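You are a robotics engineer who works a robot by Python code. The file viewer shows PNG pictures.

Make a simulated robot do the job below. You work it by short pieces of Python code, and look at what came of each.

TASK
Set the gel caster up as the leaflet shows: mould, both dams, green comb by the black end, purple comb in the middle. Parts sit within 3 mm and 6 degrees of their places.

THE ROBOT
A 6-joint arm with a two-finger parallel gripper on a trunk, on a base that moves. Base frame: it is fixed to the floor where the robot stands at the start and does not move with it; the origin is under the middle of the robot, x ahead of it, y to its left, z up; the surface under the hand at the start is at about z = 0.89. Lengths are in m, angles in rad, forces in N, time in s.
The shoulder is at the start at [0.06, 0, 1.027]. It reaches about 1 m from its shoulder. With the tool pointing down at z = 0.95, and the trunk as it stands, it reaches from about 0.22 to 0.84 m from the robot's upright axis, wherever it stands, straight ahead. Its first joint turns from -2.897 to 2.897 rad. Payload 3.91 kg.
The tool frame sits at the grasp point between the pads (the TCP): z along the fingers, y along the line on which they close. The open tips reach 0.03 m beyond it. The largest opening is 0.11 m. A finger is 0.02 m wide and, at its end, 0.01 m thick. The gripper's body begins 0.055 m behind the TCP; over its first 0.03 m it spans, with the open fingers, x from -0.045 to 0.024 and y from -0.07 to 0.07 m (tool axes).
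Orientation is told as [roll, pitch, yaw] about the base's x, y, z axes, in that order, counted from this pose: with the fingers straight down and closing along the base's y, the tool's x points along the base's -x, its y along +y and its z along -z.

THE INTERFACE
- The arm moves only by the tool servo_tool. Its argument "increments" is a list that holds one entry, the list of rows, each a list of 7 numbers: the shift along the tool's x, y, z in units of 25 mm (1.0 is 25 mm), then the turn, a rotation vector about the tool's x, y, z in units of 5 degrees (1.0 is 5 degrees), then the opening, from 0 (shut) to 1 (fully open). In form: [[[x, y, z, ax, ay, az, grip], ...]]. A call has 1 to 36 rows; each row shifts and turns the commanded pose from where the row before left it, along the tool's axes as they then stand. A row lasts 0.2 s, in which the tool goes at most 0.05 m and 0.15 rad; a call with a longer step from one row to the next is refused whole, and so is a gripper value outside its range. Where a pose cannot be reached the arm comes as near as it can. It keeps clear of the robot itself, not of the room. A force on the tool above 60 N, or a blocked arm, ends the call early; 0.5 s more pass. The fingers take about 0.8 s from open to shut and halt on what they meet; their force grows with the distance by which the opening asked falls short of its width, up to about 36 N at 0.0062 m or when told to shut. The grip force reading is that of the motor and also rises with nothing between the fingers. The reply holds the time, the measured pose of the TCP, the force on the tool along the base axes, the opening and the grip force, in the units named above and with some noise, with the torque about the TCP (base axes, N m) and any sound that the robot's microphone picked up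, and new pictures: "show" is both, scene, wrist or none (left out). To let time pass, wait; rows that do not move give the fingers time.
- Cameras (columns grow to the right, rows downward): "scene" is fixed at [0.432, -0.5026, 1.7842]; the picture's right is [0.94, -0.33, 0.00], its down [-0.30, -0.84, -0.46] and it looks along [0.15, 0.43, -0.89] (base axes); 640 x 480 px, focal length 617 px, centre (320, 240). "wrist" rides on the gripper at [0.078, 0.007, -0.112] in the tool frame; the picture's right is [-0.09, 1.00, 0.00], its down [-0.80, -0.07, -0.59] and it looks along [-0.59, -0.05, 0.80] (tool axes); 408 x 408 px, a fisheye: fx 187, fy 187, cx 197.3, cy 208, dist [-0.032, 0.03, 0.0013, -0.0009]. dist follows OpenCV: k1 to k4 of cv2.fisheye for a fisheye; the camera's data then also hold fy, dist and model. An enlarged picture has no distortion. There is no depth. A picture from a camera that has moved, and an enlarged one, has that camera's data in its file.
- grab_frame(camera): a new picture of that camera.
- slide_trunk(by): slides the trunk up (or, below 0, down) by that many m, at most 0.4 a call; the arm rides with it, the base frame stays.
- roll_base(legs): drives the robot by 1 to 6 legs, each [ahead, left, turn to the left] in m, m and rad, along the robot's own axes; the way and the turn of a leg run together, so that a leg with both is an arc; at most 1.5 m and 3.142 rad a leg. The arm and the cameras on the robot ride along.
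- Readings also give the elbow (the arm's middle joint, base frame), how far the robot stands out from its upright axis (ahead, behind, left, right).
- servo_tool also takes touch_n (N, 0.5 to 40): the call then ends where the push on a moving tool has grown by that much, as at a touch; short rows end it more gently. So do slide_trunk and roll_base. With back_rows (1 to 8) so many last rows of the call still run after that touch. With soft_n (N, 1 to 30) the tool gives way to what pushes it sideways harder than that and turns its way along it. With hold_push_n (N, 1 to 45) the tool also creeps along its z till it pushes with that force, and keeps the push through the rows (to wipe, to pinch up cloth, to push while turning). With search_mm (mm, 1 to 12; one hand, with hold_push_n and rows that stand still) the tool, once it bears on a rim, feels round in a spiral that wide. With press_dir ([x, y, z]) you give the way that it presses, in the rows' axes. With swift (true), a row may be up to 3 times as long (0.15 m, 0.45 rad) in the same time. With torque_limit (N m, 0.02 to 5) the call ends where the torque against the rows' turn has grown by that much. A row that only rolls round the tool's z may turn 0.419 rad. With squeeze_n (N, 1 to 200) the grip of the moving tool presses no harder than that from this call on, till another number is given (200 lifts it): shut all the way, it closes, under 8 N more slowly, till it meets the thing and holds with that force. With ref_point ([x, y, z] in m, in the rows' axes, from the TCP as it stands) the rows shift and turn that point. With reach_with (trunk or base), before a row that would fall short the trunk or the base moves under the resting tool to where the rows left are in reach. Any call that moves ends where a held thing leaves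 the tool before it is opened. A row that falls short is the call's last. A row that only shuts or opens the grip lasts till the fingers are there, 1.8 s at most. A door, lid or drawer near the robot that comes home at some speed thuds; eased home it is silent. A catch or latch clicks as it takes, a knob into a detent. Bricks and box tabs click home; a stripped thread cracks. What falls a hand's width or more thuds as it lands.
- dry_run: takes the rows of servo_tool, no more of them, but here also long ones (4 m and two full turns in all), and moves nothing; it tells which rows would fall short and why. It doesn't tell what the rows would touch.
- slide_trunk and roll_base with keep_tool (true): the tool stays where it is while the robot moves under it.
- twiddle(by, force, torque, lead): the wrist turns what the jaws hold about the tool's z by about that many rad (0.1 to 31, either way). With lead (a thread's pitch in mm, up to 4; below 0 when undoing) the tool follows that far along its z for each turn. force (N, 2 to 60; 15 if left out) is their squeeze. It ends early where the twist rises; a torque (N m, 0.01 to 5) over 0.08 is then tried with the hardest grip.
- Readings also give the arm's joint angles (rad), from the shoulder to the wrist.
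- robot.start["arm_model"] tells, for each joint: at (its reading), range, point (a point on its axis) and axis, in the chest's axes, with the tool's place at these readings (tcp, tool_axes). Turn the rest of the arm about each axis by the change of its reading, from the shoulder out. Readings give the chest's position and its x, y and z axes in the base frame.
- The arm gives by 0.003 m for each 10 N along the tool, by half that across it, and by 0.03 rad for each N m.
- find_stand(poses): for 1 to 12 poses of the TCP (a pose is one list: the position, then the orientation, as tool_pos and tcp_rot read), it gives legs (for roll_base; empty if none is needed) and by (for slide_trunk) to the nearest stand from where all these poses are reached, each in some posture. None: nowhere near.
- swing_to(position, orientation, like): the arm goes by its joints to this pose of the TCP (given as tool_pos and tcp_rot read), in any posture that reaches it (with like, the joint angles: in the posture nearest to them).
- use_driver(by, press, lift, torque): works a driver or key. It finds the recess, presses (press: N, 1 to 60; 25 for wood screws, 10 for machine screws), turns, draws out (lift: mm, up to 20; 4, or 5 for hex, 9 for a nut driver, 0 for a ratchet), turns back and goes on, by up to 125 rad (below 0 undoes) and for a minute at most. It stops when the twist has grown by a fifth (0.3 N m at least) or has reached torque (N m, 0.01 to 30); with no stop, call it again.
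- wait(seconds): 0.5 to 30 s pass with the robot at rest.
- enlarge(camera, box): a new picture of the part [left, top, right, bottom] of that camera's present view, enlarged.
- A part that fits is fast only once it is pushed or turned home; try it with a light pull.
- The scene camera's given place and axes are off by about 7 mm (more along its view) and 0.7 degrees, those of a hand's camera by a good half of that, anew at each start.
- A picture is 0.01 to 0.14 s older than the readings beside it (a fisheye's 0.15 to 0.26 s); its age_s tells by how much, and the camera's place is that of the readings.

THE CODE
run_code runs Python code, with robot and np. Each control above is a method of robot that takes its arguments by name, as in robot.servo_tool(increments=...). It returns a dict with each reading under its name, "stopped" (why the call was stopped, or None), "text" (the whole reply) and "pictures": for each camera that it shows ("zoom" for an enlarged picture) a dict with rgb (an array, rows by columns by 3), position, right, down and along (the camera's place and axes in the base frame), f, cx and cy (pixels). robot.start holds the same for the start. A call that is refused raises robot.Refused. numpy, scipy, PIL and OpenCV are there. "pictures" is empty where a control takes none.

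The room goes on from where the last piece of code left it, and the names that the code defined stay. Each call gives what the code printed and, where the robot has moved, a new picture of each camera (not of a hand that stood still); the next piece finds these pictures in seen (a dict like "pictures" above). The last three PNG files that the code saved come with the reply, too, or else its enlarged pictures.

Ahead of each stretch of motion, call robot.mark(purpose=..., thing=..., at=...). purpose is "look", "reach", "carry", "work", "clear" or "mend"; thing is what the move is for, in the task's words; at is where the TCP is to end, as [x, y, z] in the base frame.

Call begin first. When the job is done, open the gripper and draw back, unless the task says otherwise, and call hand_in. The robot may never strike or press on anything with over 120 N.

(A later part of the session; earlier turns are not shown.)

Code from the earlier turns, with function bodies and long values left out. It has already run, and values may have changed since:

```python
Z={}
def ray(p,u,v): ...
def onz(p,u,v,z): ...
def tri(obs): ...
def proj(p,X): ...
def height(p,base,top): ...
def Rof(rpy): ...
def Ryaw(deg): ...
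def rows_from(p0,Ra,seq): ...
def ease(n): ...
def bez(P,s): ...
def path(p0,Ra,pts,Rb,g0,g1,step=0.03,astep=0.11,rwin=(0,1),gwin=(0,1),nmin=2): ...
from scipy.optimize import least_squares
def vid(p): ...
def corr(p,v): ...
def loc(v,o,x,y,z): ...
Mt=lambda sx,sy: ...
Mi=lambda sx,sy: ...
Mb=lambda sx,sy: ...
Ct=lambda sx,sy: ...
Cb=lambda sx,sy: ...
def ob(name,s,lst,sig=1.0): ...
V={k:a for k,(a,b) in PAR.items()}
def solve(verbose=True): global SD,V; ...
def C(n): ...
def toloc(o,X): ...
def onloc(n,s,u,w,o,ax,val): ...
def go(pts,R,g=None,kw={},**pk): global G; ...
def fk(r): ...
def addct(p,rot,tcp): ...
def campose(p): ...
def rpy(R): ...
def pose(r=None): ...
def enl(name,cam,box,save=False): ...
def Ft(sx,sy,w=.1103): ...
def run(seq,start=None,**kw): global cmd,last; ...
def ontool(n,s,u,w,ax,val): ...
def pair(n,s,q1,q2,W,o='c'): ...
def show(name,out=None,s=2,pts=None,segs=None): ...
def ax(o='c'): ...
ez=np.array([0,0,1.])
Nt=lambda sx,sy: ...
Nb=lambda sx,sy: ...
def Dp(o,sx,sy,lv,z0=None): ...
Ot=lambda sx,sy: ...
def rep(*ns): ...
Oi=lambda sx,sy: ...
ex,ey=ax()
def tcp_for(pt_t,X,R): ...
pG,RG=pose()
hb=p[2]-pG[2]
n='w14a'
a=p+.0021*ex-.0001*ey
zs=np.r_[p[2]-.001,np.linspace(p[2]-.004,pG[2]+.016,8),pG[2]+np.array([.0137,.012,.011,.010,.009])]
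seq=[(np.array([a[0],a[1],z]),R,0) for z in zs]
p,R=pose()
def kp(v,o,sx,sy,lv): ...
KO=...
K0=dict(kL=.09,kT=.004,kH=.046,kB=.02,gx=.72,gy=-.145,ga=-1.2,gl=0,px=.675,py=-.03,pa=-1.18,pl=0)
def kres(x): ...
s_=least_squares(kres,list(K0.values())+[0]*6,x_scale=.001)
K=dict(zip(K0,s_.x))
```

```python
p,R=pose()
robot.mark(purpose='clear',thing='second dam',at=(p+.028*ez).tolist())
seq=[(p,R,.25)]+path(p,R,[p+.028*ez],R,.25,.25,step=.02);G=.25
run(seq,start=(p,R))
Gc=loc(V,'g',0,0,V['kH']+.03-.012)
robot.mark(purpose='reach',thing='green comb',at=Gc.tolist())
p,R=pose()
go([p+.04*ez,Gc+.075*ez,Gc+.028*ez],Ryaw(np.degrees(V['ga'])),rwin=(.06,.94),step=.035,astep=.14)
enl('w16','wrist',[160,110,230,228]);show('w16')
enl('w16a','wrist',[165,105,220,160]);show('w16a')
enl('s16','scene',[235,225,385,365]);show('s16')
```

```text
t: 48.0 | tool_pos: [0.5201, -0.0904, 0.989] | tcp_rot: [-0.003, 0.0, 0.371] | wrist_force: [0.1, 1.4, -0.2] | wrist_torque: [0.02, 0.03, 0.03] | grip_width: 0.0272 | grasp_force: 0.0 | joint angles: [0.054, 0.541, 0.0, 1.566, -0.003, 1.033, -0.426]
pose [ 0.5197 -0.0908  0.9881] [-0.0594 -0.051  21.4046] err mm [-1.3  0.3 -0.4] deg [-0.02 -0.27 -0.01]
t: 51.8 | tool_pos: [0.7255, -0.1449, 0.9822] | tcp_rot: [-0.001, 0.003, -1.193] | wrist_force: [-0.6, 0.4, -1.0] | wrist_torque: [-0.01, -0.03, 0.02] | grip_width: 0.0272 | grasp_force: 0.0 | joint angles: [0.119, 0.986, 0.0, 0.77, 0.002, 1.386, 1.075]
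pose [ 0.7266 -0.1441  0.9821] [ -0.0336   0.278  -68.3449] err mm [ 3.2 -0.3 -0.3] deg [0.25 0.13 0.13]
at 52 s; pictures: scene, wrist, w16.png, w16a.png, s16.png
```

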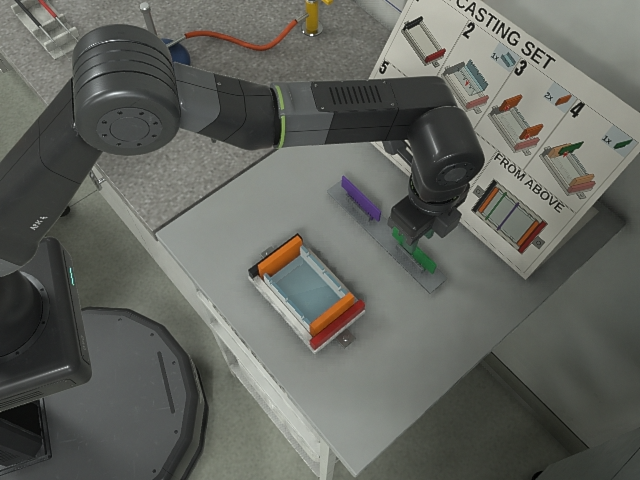

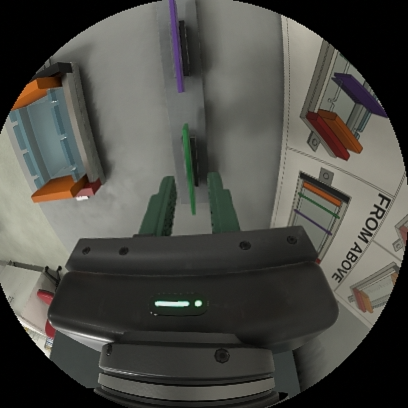

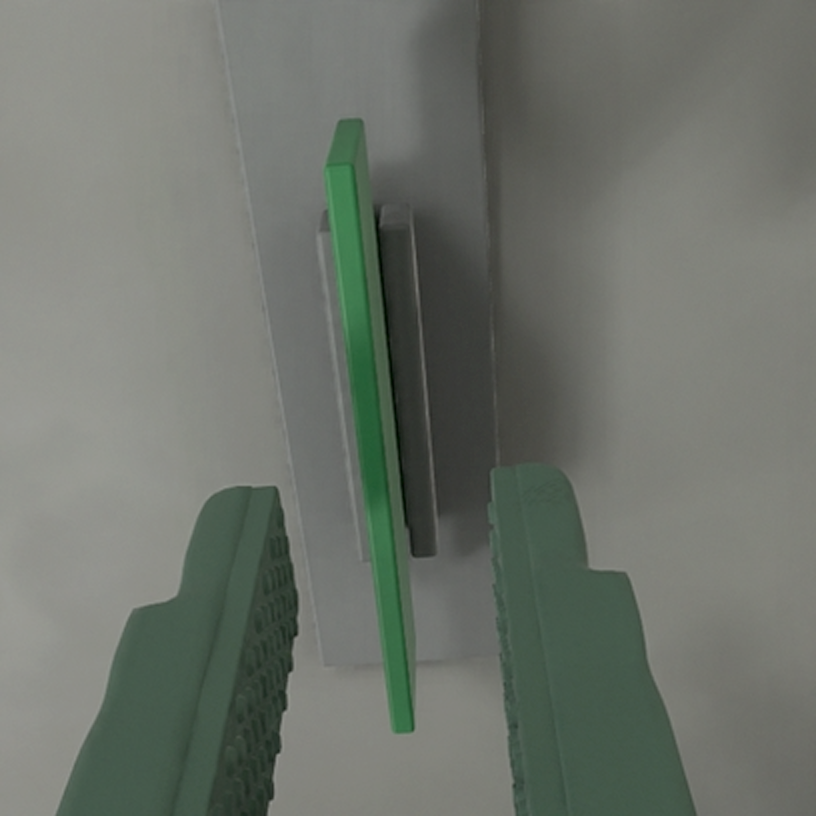

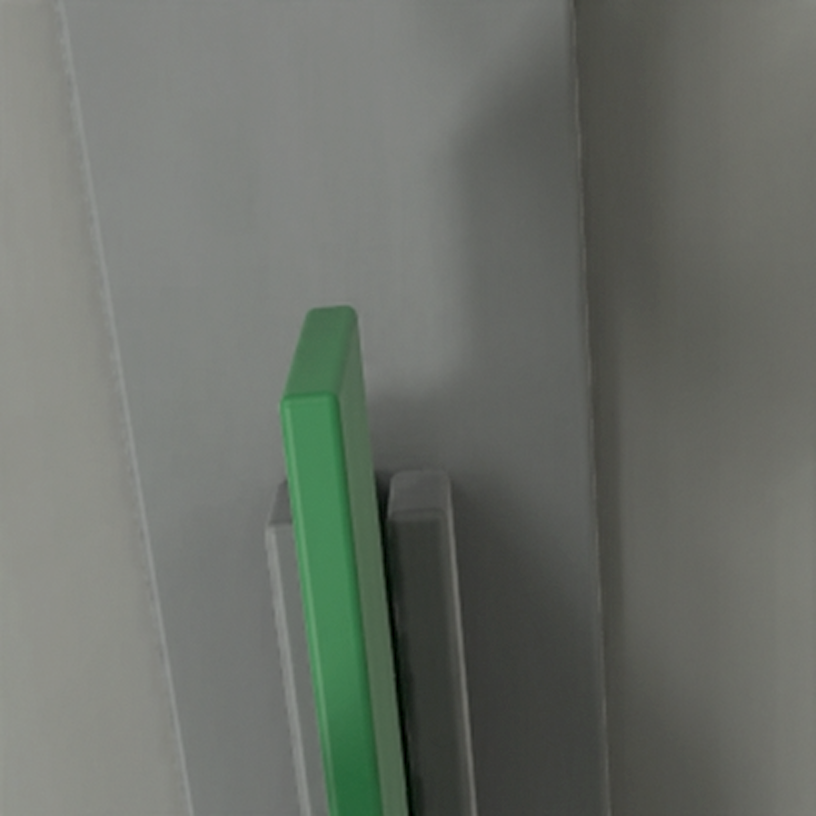

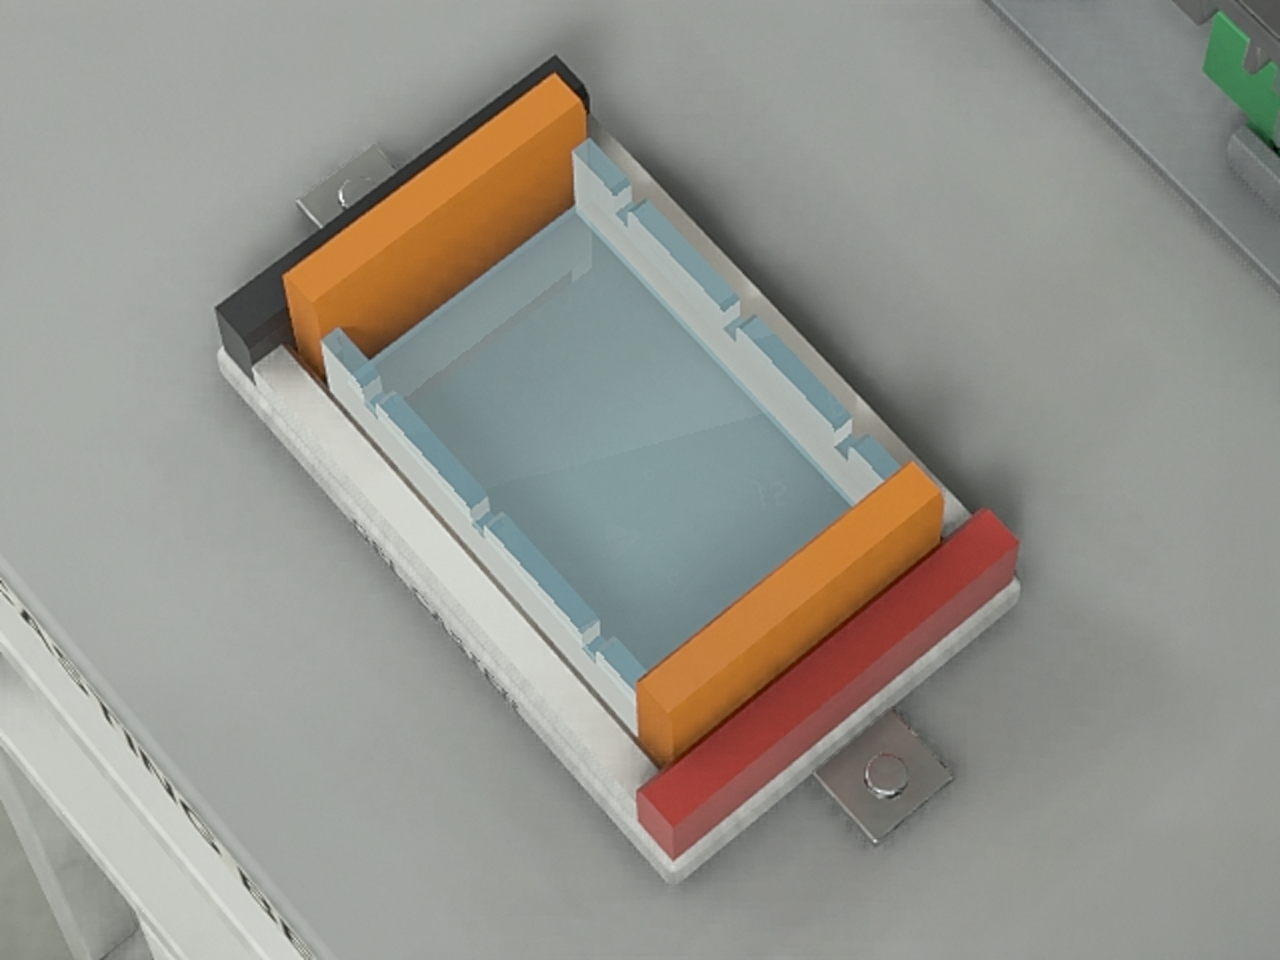

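```python
p,R=pose();print('tcp',toloc('g',p)*1000)
for q in [(325,165),(355,163),(393,733),(415,732)]: print(onloc('w16',2,*q,'g',2,V['kH']))
print(pair('w16',2,(340,164),(404,733),92,'g'))
for q,z in [((281,398),V['kH']),((339,393),V['kH']),((307,309),V['kB']),((357,305),V['kB']),((265,528),.0145),((453,509),.0145),((387,515),.0145)]: print(onloc('w16a',2,*q,'g',2,z))
enl('leafw','wrist',[285,160,365,240]);show('leafw')
enl('s16n','scene',[255,240,345,310]);show('s16n')
```

```text
tcp [ 1.4204  2.8941 93.9082]
[-44.5289  -1.3387  48.1963]
[-44.4419   2.4547  48.1963]
[46.9454 -1.8512 48.1963]
[47.0595  1.9436 48.1963]
(array([-44.3433,   0.5035,  47.5   ]), array([47.6591, -0.0211, 47.5   ]))
[-44.4572  -1.4746  48.1963]
[-44.4384   2.3387  48.1963]
[-44.5115  -1.3864  18.6483]
[-44.4657   2.4307  18.6483]
[-27.8292  -7.2211  14.5   ]
[-28.0065   8.2688  14.5   ]
[-27.9967   2.8519  14.5   ]
at 52 s; pictures: leafw.png, s16n.png
```

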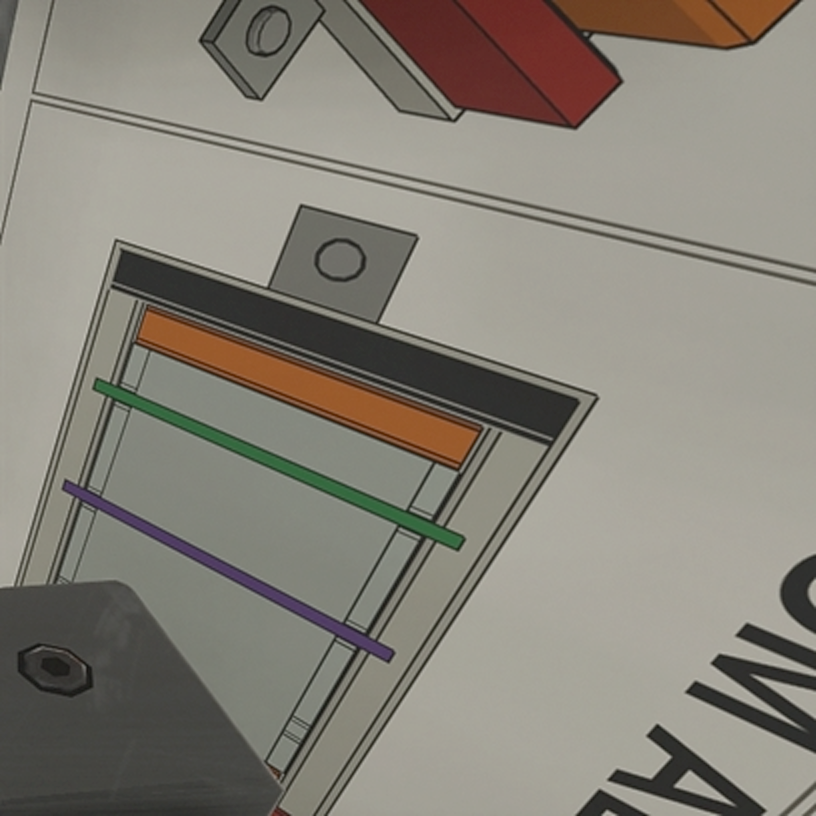

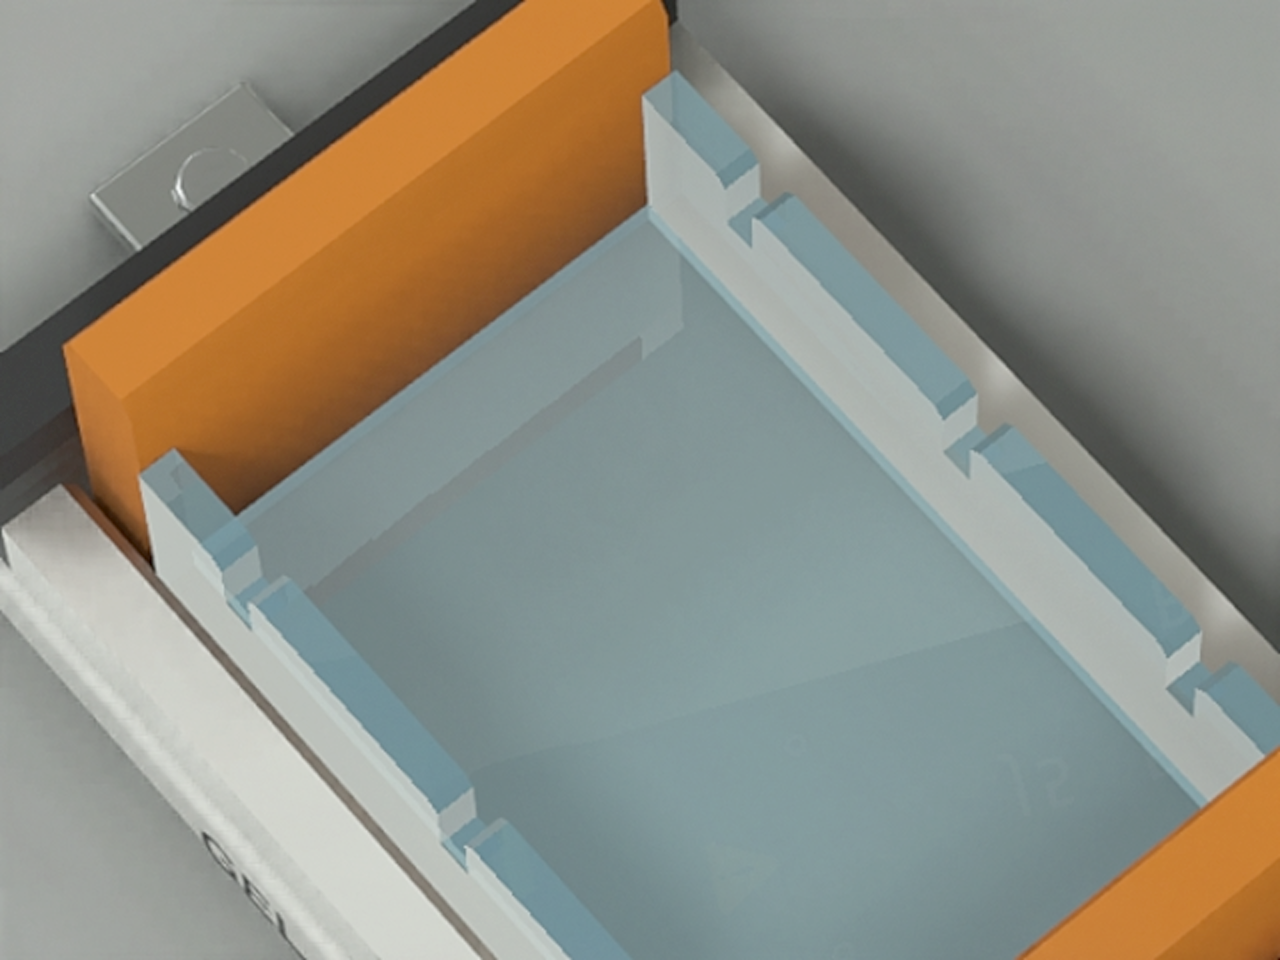

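```python
tg=loc(V,'g',.0014,.0003,.0658);Rg=Ryaw(np.degrees(V['ga'])-.3)
go([tg+.012*ez,tg],Rg,.15,step=.013)
enl('w17','wrist',[155,112,235,240]);show('w17')
```

```text
t: 52.9 | tool_pos: [0.7215, -0.1441, 0.9548] | tcp_rot: [-0.003, -0.008, -1.199] | wrist_force: [0.8, -0.3, 0.8] | wrist_torque: [-0.02, 0.0, 0.0] | grip_width: 0.0172 | grasp_force: 0.0 | joint angles: [0.115, 1.004, 0.0, 0.822, -0.007, 1.314, 1.087]
pose [ 0.7216 -0.1441  0.9534] [ -0.0794  -0.3942 -68.8758] err mm [-2.6  1.  -0.6] deg [-0.4  -0.07 -0.1 ]
at 53 s; pictures: scene, wrist, w17.png
```

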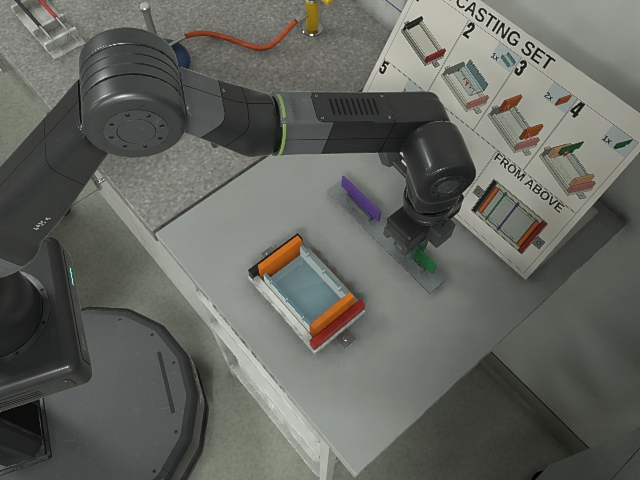

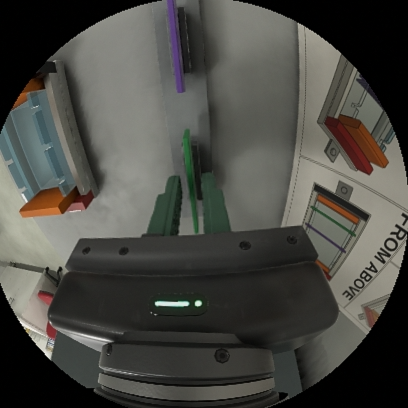

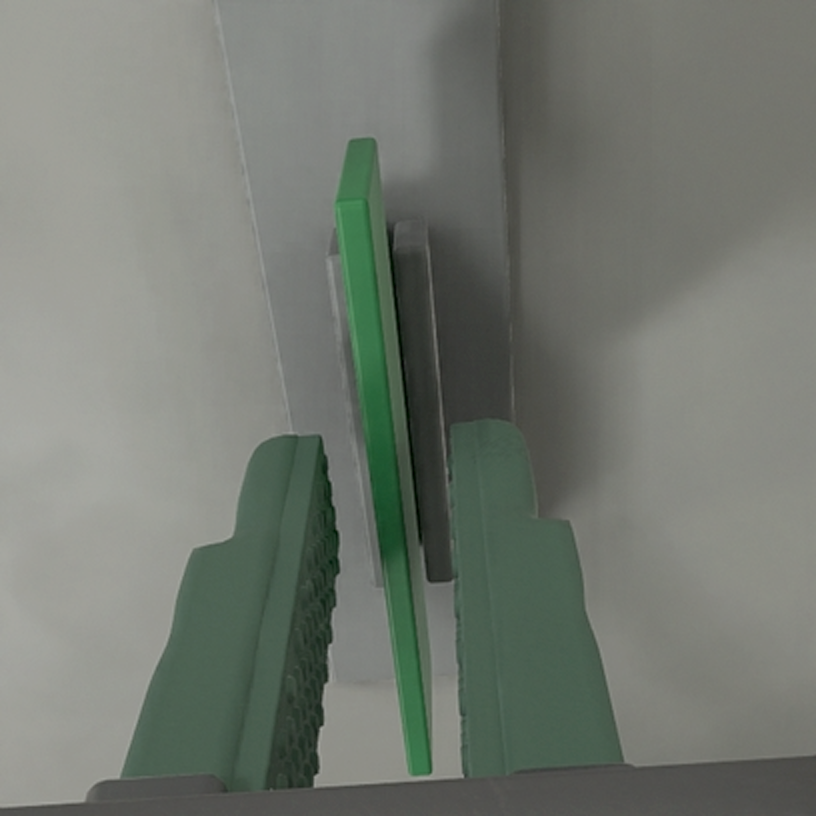

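```python
p,R=pose();zt=p[2]-V['T']-.0478
def pairt(n,s,q1,q2,W):
    zs=np.linspace(0,.1,1001);b=min(zs,key=lambda z:abs(np.linalg.norm(ontool(n,s,*q1,2,z)-ontool(n,s,*q2,2,z))-W))
    return ontool(n,s,*q1,2,b),ontool(n,s,*q2,2,b)
a,b=pairt('w17',2,(351,200),(421,774),91.6);print(a,b,zt)
print(ontool('w17',2,321,435,2,.03),ontool('w17',2,451,424,2,.03))
mid=(ontool('w17',2,321,435,2,.03)[1]+ontool('w17',2,451,424,2,.03)[1])/2
dy=((a[1]+b[1])/2-mid)/1000;print(dy)
q=p+R@np.array([0,dy*.6,0])
run([(q,R,.12),(q,R,0)],start=(p,R),squeeze_n=18);G=0
enl('w18','wrist',[155,112,235,240]);show('w18')
```

```text
[45.0933 -0.1468 17.5   ] [-46.4812  -0.0741  17.5   ] 0.017428025703849444
[ 9.9119 -9.5348 30.    ] [ 9.9742  9.2215 30.    ]
4.6143853772587745e-05
t: 53.7 | tool_pos: [0.7216, -0.1441, 0.9553] | tcp_rot: [-0.005, -0.006, -1.202] | wrist_force: [-0.5, 0.7, 0.6] | mean force: [0.2, -0.1, 0.02] | wrist_torque: [-0.01, 0.0, 0.01] | grip_width: 0.003 | grasp_force: 35.8 | joint angles: [0.115, 1.005, 0.0, 0.817, -0.007, 1.319, 1.087]
pose [ 0.7227 -0.1447  0.9548] [ -0.2847  -0.2735 -68.8102] err mm [ 1.  -0.6  1.4] deg [0.04 0.24 0.06]
at 54 s; pictures: scene, wrist, w18.png
```

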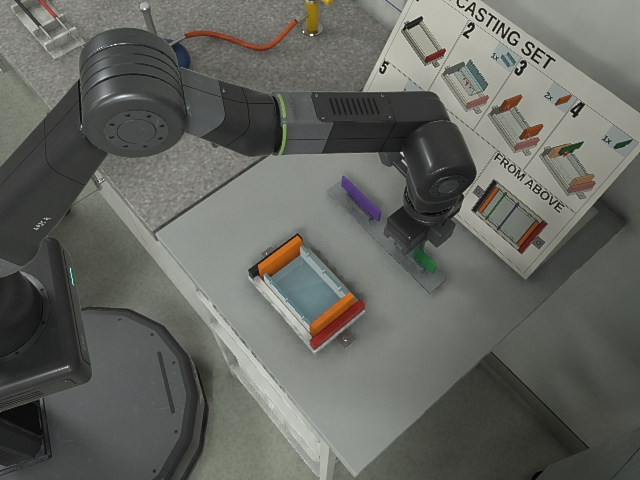

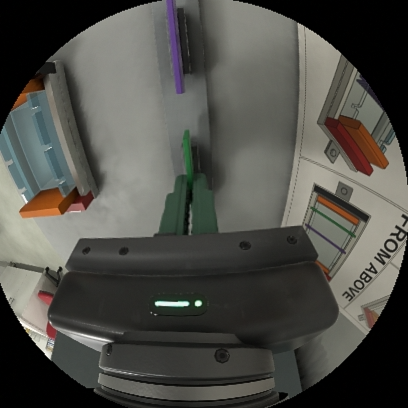

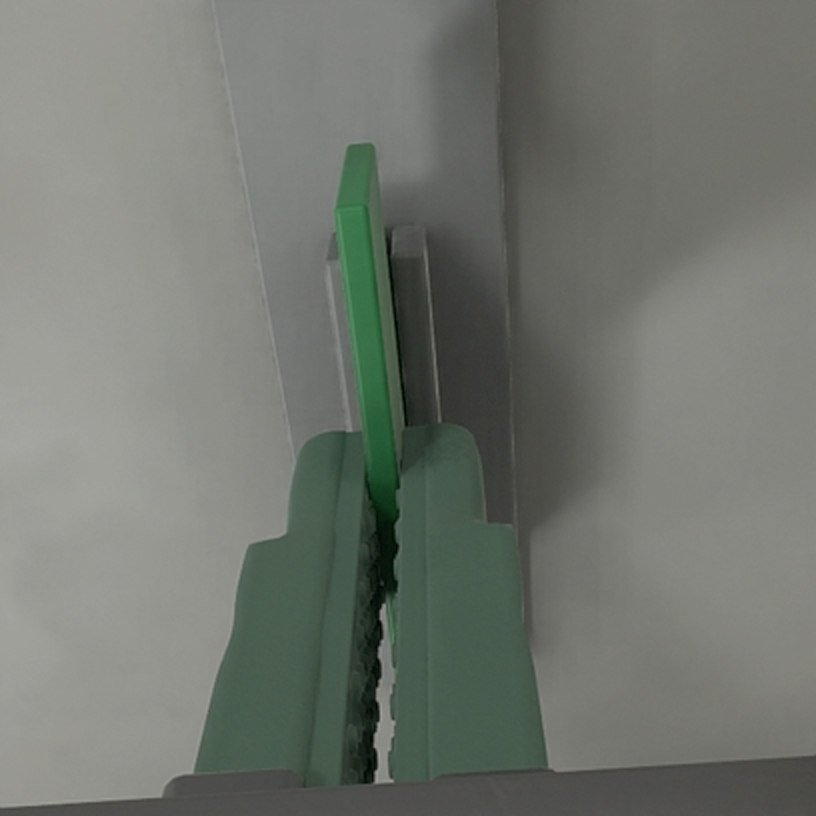

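```python
print('mould corners',onloc('s16n',2,140,475,'c',2,.044),onloc('s16n',2,676,71,'c',2,.044))
for q in [(728,222),(751,248),(945,451),(969,477),(226,600),(250,628),(442,839),(466,866)]: print(onloc('s16n',2,*q,'c',2,.034))
pG,RG=pose();zt=pG[2]-V['T']-.0478
e1=ontool('w18',2,350,207,2,zt);e0=ontool('w18',2,360,143,2,zt+.030);print(e1,e0)
Rk=Ryaw(np.degrees(V['ca']))
seat=loc(V,'c',.0004,.0378,.064+zt)-Rk@np.array([e1[0]/1000-.046,0,0])
robot.mark(purpose='carry',thing='green comb',at=seat.tolist())
def carry(pG,RG,seat,Rk,hover):
    a=pG+.022*ez
    seq=[(pG+.004*ez,RG,0),(pG+.012*ez,RG,0),(a,RG,0)]
    seq+=path(a,RG,[a+.07*ez,a+.07*ez,seat+.075*ez,seat+.075*ez,seat+hover*ez],Rk,0,0,rwin=(.08,.86),step=.035,astep=.14)
    return seq
seq=carry(pG,RG,seat,Rk,.030)
for q,Q_,_ in seq: print(np.round(toloc('c',q)*1000-[0,0,65]),round(np.degrees(rpy(Q_)[2])))
print(robot.dry_run(increments=[rows_from(pG,RG,seq)])['text'])
```

```text
mould corners [-38.6042  54.5681  44.    ] [39.2402 54.6375 44.    ]
[34.4356 39.9211 34.    ]
[34.3104 35.6778 34.    ]
[34.5859  1.9425 34.    ]
[34.548  -2.2572 34.    ]
[-38.5624  40.3174  34.    ]
[-38.6388  35.9067  34.    ]
[-38.2709   2.3342  34.    ]
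[-38.2721  -1.8616  34.    ]
[43.9896 -0.4596 18.7891] [44.408  -0.4718 48.7891]
[170. -62.   6.] -69
[170. -62.  14.] -69
[170. -62.  24.] -69
[170. -62.  29.] -69
[170. -62.  38.] -69
[170. -61.  48.] -67
[167. -60.  60.] -62
[160. -56.  71.] -56
[149. -50.  79.] -50
[136. -42.  83.] -43
[122. -34.  87.] -35
[107. -25.  88.] -28
[ 92. -16.  89.] -20
[77. -8. 90.] -13
[62.  1. 89.] -5
[47.  9. 88.] 2
[34. 17. 87.] 9
[21. 25. 84.] 16
[10. 31. 79.] 21
[ 2. 36. 71.] 21
[-1. 37. 62.] 21
[-2. 38. 54.] 21
[-2. 38. 48.] 21
every row is in reach
at 54 s; pictures: scene, wrist
```

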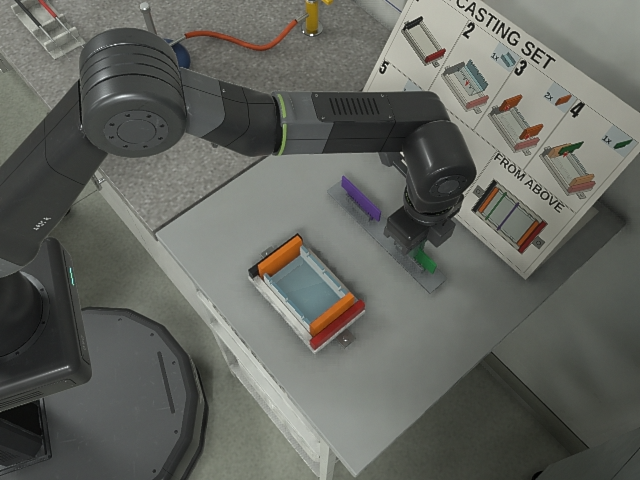

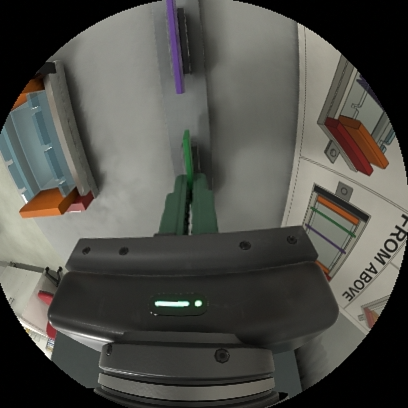

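```python
run(seq,start=(pG,RG))
enl('w19a','wrist',[158,100,222,164]);show('w19a')
enl('w19','wrist',[140,108,256,232]);show('w19')
enl('s19','scene',[240,225,340,305]);show('s19')
```

```text
t: 58.8 | tool_pos: [0.5264, -0.1135, 1.0006] | tcp_rot: [-0.001, -0.005, 0.367] | wrist_force: [0.2, 0.0, -0.6] | wrist_torque: [-0.01, 0.05, -0.02] | grip_width: 0.0031 | grasp_force: 18.8 | joint angles: [0.103, 0.541, 0.0, 1.522, 0.0, 1.073, -0.468]
pose [ 0.5263 -0.1123  0.9999] [-0.0039 -0.1713 20.989 ] err mm [ 0.   1.8 -1.1] deg [ 0.06 -0.16 -0.24]
at 59 s; pictures: scene, wrist, w19a.png, w19.png, s19.png
```

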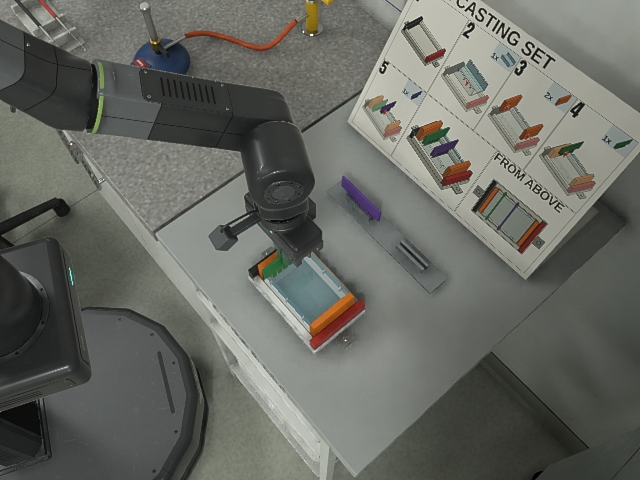

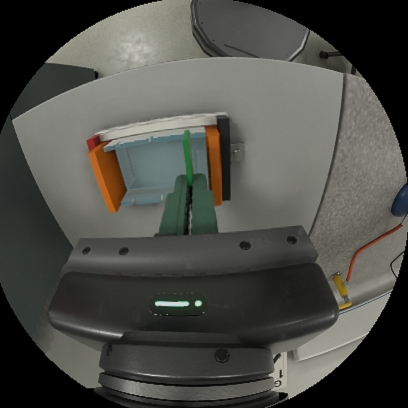

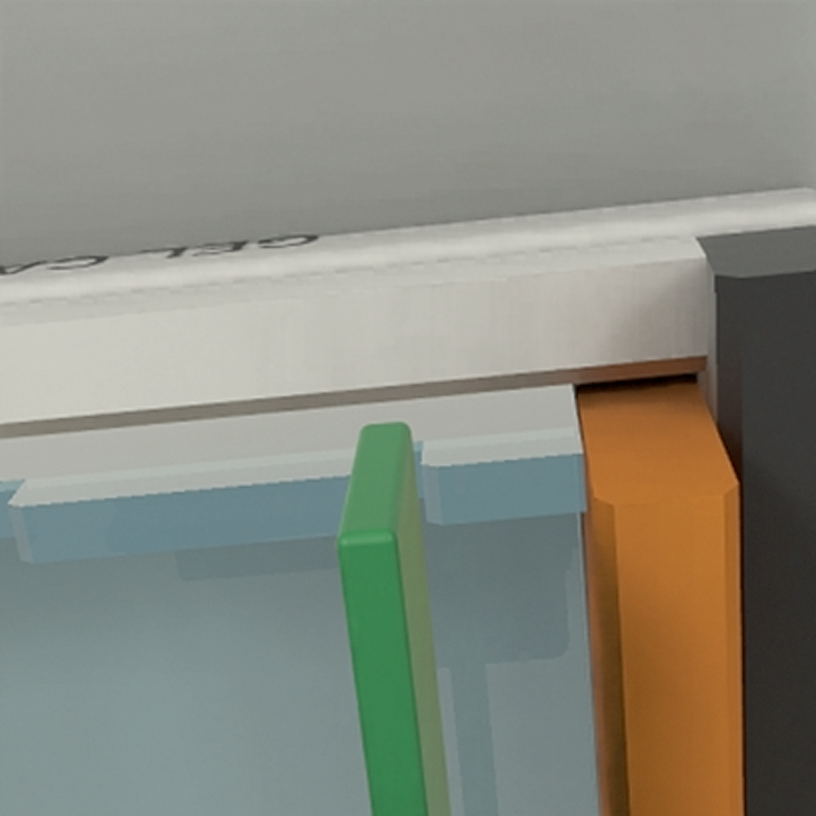

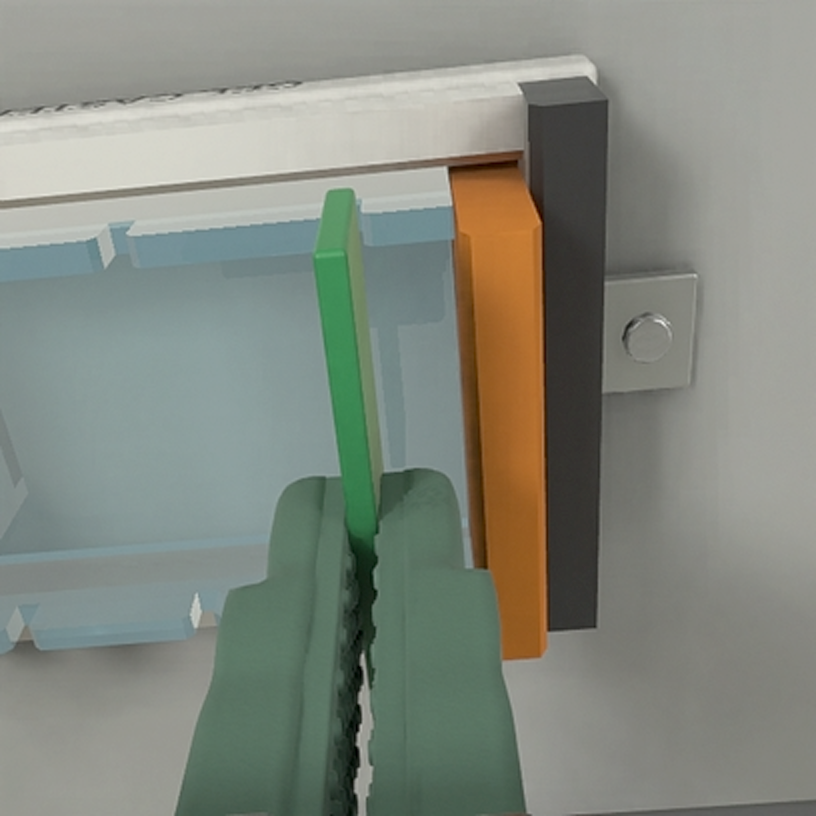

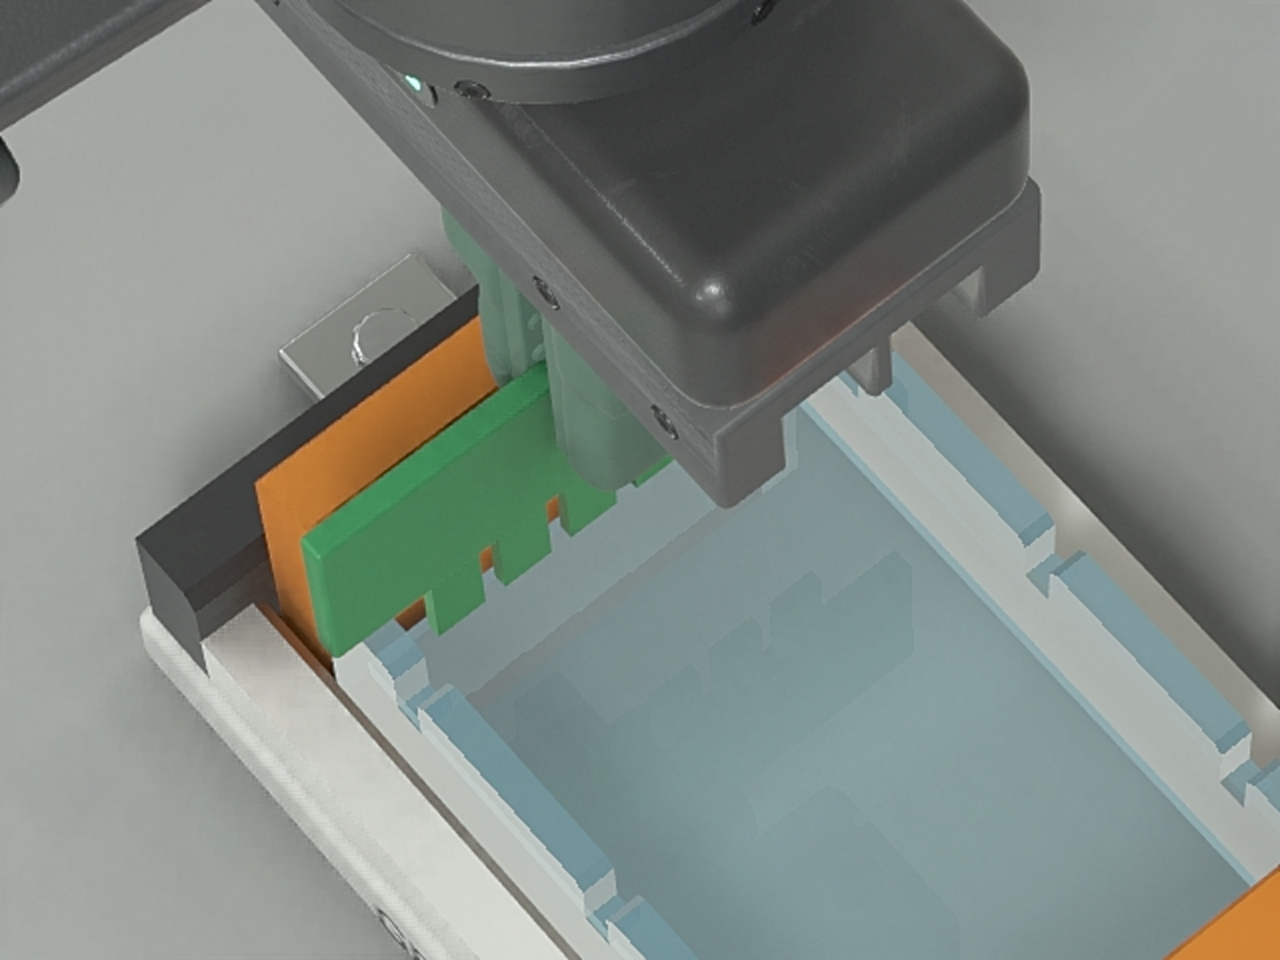

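```python
p,R=pose();ht=p[2]-V['T']-zt;n='w19a';print('comb top',ht)
print('notch +y wall',onloc(n,2,422,463,'c',2,.0427),onloc(n,2,427,520,'c',2,.0427),onloc(n,2,423,441,'c',2,.034),'mould end',onloc(n,2,582,454,'c',2,.044))
print('comb top',onloc(n,2,337,542,'c',2,ht),onloc(n,2,397,537,'c',2,ht),'bottom',onloc(n,2,361,427,'c',2,ht-.03),onloc(n,2,410,423,'c',2,ht-.03))
print('wall line',onloc('w19',2,607,99,'c',2,V['cH']),onloc('w19',2,596,627,'c',2,V['cH']))
print('comb line',onloc('w19',2,314,255,'c',2,ht),onloc('w19',2,347,528,'c',2,ht))
print('scene',onloc('s19',2,301,540,'c',2,ht),onloc('s19',2,321,561,'c',2,ht),onloc('s19',2,335,660,'c',2,ht-.03),onloc('s19',2,545,361,'c',2,ht),onloc('s19',2,440,636,'c',2,ht-.046))
print('tcp',toloc('c',p)*1000)
```

```text
comb top 0.09292465669176903
notch +y wall [-37.1992  40.7427  42.7   ] [-32.2697  40.6421  42.7   ] [-37.0654  40.6065  34.    ] mould end [-36.9584  55.0418  44.    ]
comb top [-44.6724  37.1732  92.9247] [-44.6262  41.1642  92.9247] bottom [-45.085   37.3064  62.9247] [-45.0251  41.1809  62.9247]
wall line [-48.3712  80.2314  35.6597] [51.0553 80.1771 35.6597]
comb line [-44.753   37.3496  92.9247] [-8.6081 36.8346 92.9247]
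scene [-46.798   42.1275  92.9247] [-46.6831  38.3704  92.9247] [-47.0044  38.9719  62.9247] [-9.2938 41.7377 92.9247] [-31.4043  39.3132  46.9247]
tcp [ -0.9467  39.4343 111.7138]
at 59 s; pictures: none, as the robot has not moved
```

```python
def edge_rows(n,rows,u0,u1,score):
    im=Z[n]['rgb'].astype(float);out=[]
    for r_ in rows:
        s=score(im[r_-1:r_+2].mean(0))[u0:u1];th=(np.percentile(s,95)+s[:5].mean())/2
        i=np.argmax(s>th);out.append((u0+i-1+(th-s[i-1])/(s[i]-s[i-1])+.5,r_+.5))
    return out
gs=lambda a:a[:,1]-a[:,2]
E=np.array([onloc('w19',1,*q,'c',2,ht) for q in edge_rows('w19',range(138,232,6),145,185,gs)])
print('comb slope deg',np.degrees(np.polyfit(E[:,0],E[:,1],1)[0]),E[[0,-1]])
p,R=pose();a=p+.0011*ex-.0006*ey
go([a-.002*ez,a-.0155*ez],R,step=.006,kw=dict(touch_n=4))
enl('w20a','wrist',[158,100,222,164]);show('w20a')
enl('s20','scene',[250,240,320,295]);show('s20')
```

```text
comb slope deg -0.24281329022445391 [[-42.2488  37.1763  92.9247]
 [-19.1406  37.0617  92.9247]]
t: 60.1 | tool_pos: [0.5273, -0.1134, 0.9842] | tcp_rot: [-0.001, -0.005, 0.367] | wrist_force: [0.8, 0.0, 0.3] | wrist_torque: [0.02, -0.02, 0.0] | grip_width: 0.0031 | grasp_force: 19.3 | joint angles: [0.103, 0.567, 0.0, 1.536, 0.0, 1.035, -0.468]
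pose [ 0.5261 -0.1142  0.985 ] [-0.0793 -0.1336 21.0054] err mm [-1.4 -1.8  0.6] deg [-0.08  0.01  0.02]
at 60 s; pictures: scene, wrist, w20a.png, s20.png
```

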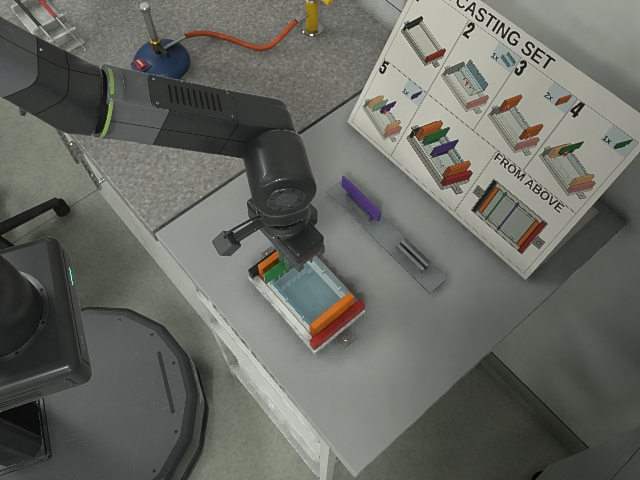

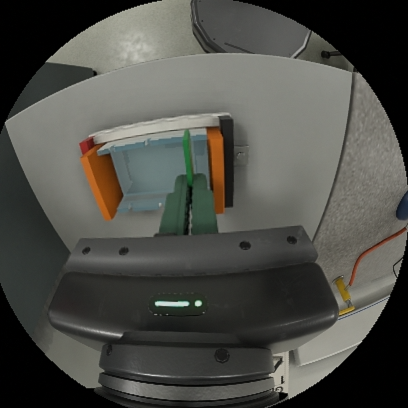

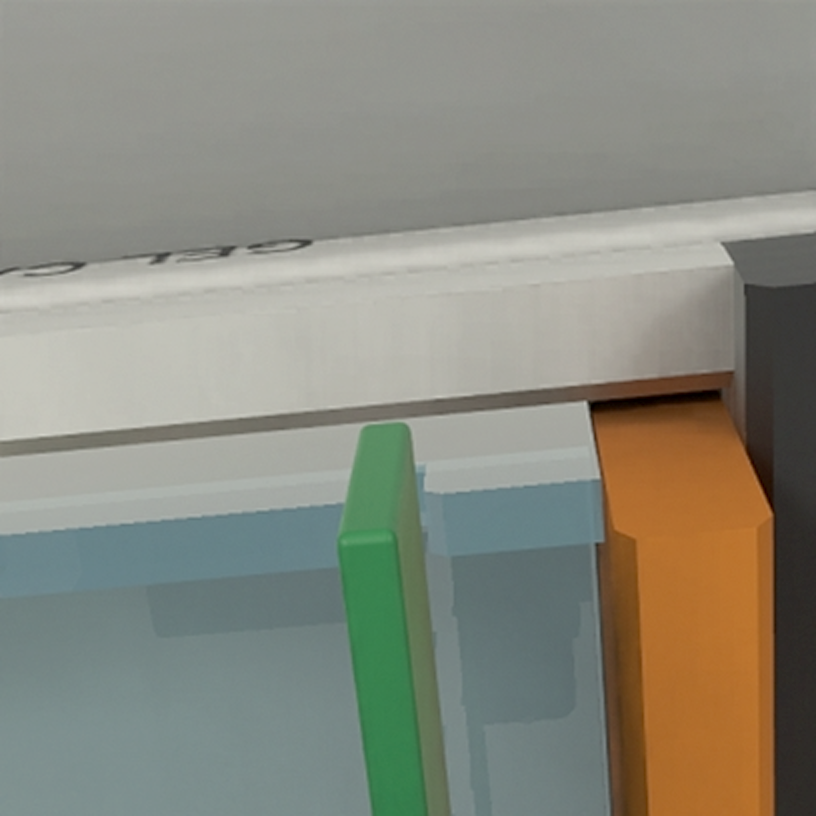

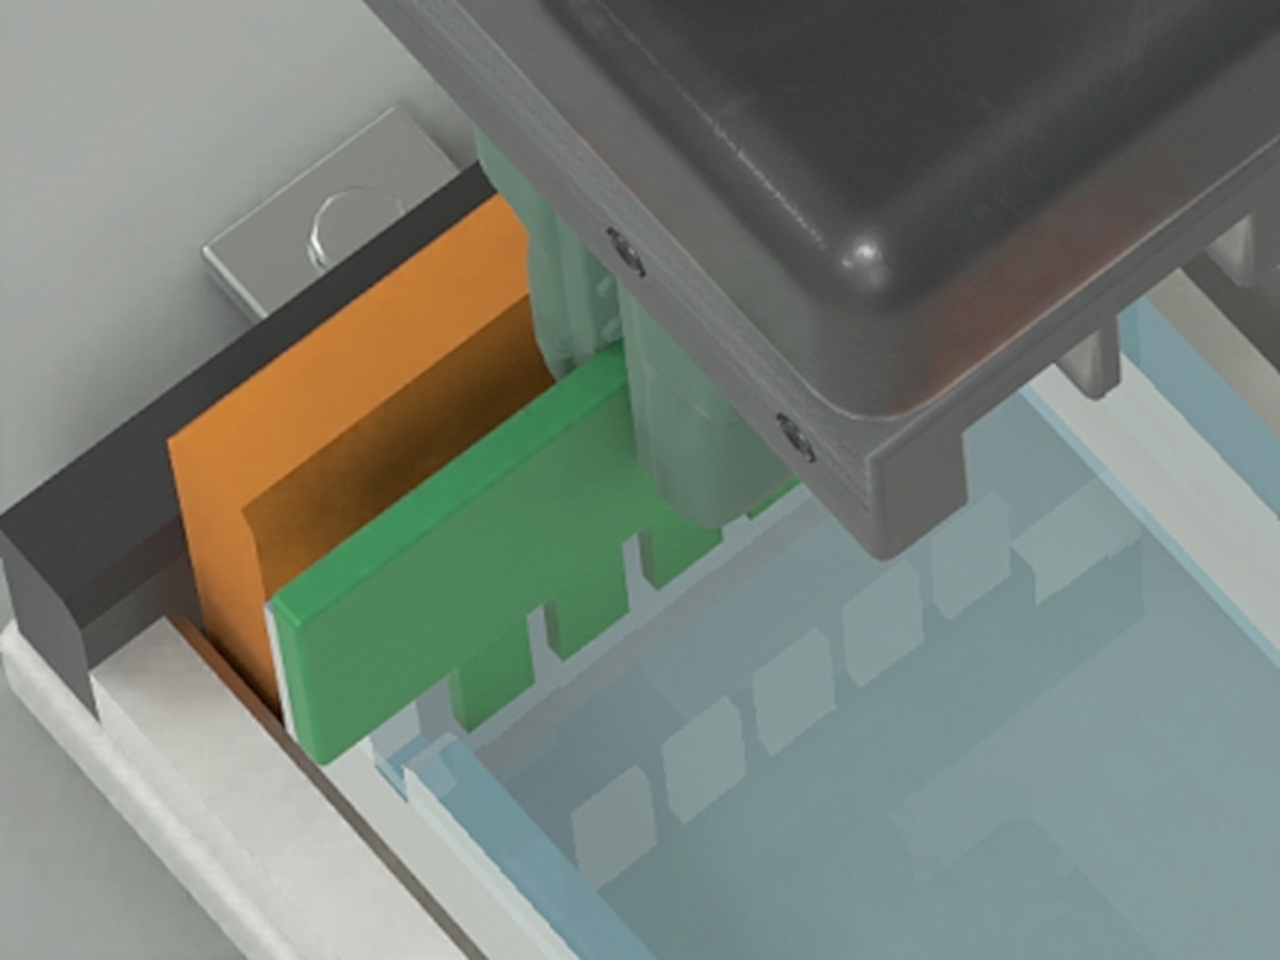

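```python
p,R=pose();ht=p[2]-V['T']-zt;n='w20a';print('comb top',ht)
nw=onloc(n,2,425,465,'c',2,.034);me=onloc(n,2,600,479,'c',2,.044)
b0=onloc(n,2,361,427,'c',2,ht-.03);b1=onloc(n,2,410,423,'c',2,ht-.03)
print(nw,me,b0,b1)
dy=((nw[1]-2.1)+(me[1]-16.5))/2-(b0[1]+b1[1])/2;dx=(me[0]+39)-(b0[0]+46.1);print(dx,dy)
if abs(dy)<1.2 and abs(dx)<2:
    a=p+dx/1000*ex+dy/1000*ey
    zs=p[2]-np.array([.001,.003,.005,.007,.009,.011,.0125,.0135,.0145,.0155,.0165,.0175])
    run([(np.array([a[0],a[1],z]),R,0) for z in zs],start=(p,R),touch_n=4)
    p,R=pose();print('comb top',p[2]-V['T']-zt)
    enl('w21a','wrist',[158,100,232,174]);show('w21a')
    enl('s21','scene',[250,240,320,295]);show('s21')
```

```text
comb top 0.07798262938413886
[-39.3518  39.4317  34.    ] [-39.3357  54.1129  44.    ] [-45.9354  35.4498  47.9826] [-45.8778  39.3253  47.9826]
-0.5002918812928598 0.08475138016780903
t: 62.7 | tool_pos: [0.5273, -0.1128, 0.9682] | tcp_rot: [-0.001, -0.005, 0.367] | wrist_force: [-0.5, 0.4, 2.6] | wrist_torque: [0.02, -0.06, 0.02] | grip_width: 0.0031 | grasp_force: 18.9 | joint angles: [0.101, 0.593, 0.0, 1.552, -0.002, 0.991, -0.468]
pose [ 0.5275 -0.1138  0.9668] [-0.1528 -0.2017 20.9977] err mm [ 1.9  0.5 -0.7] deg [-0.04 -0.09 -0.01]
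comb top 0.059784823504812894
at 63 s; pictures: scene, wrist, w21a.png, s21.png
```

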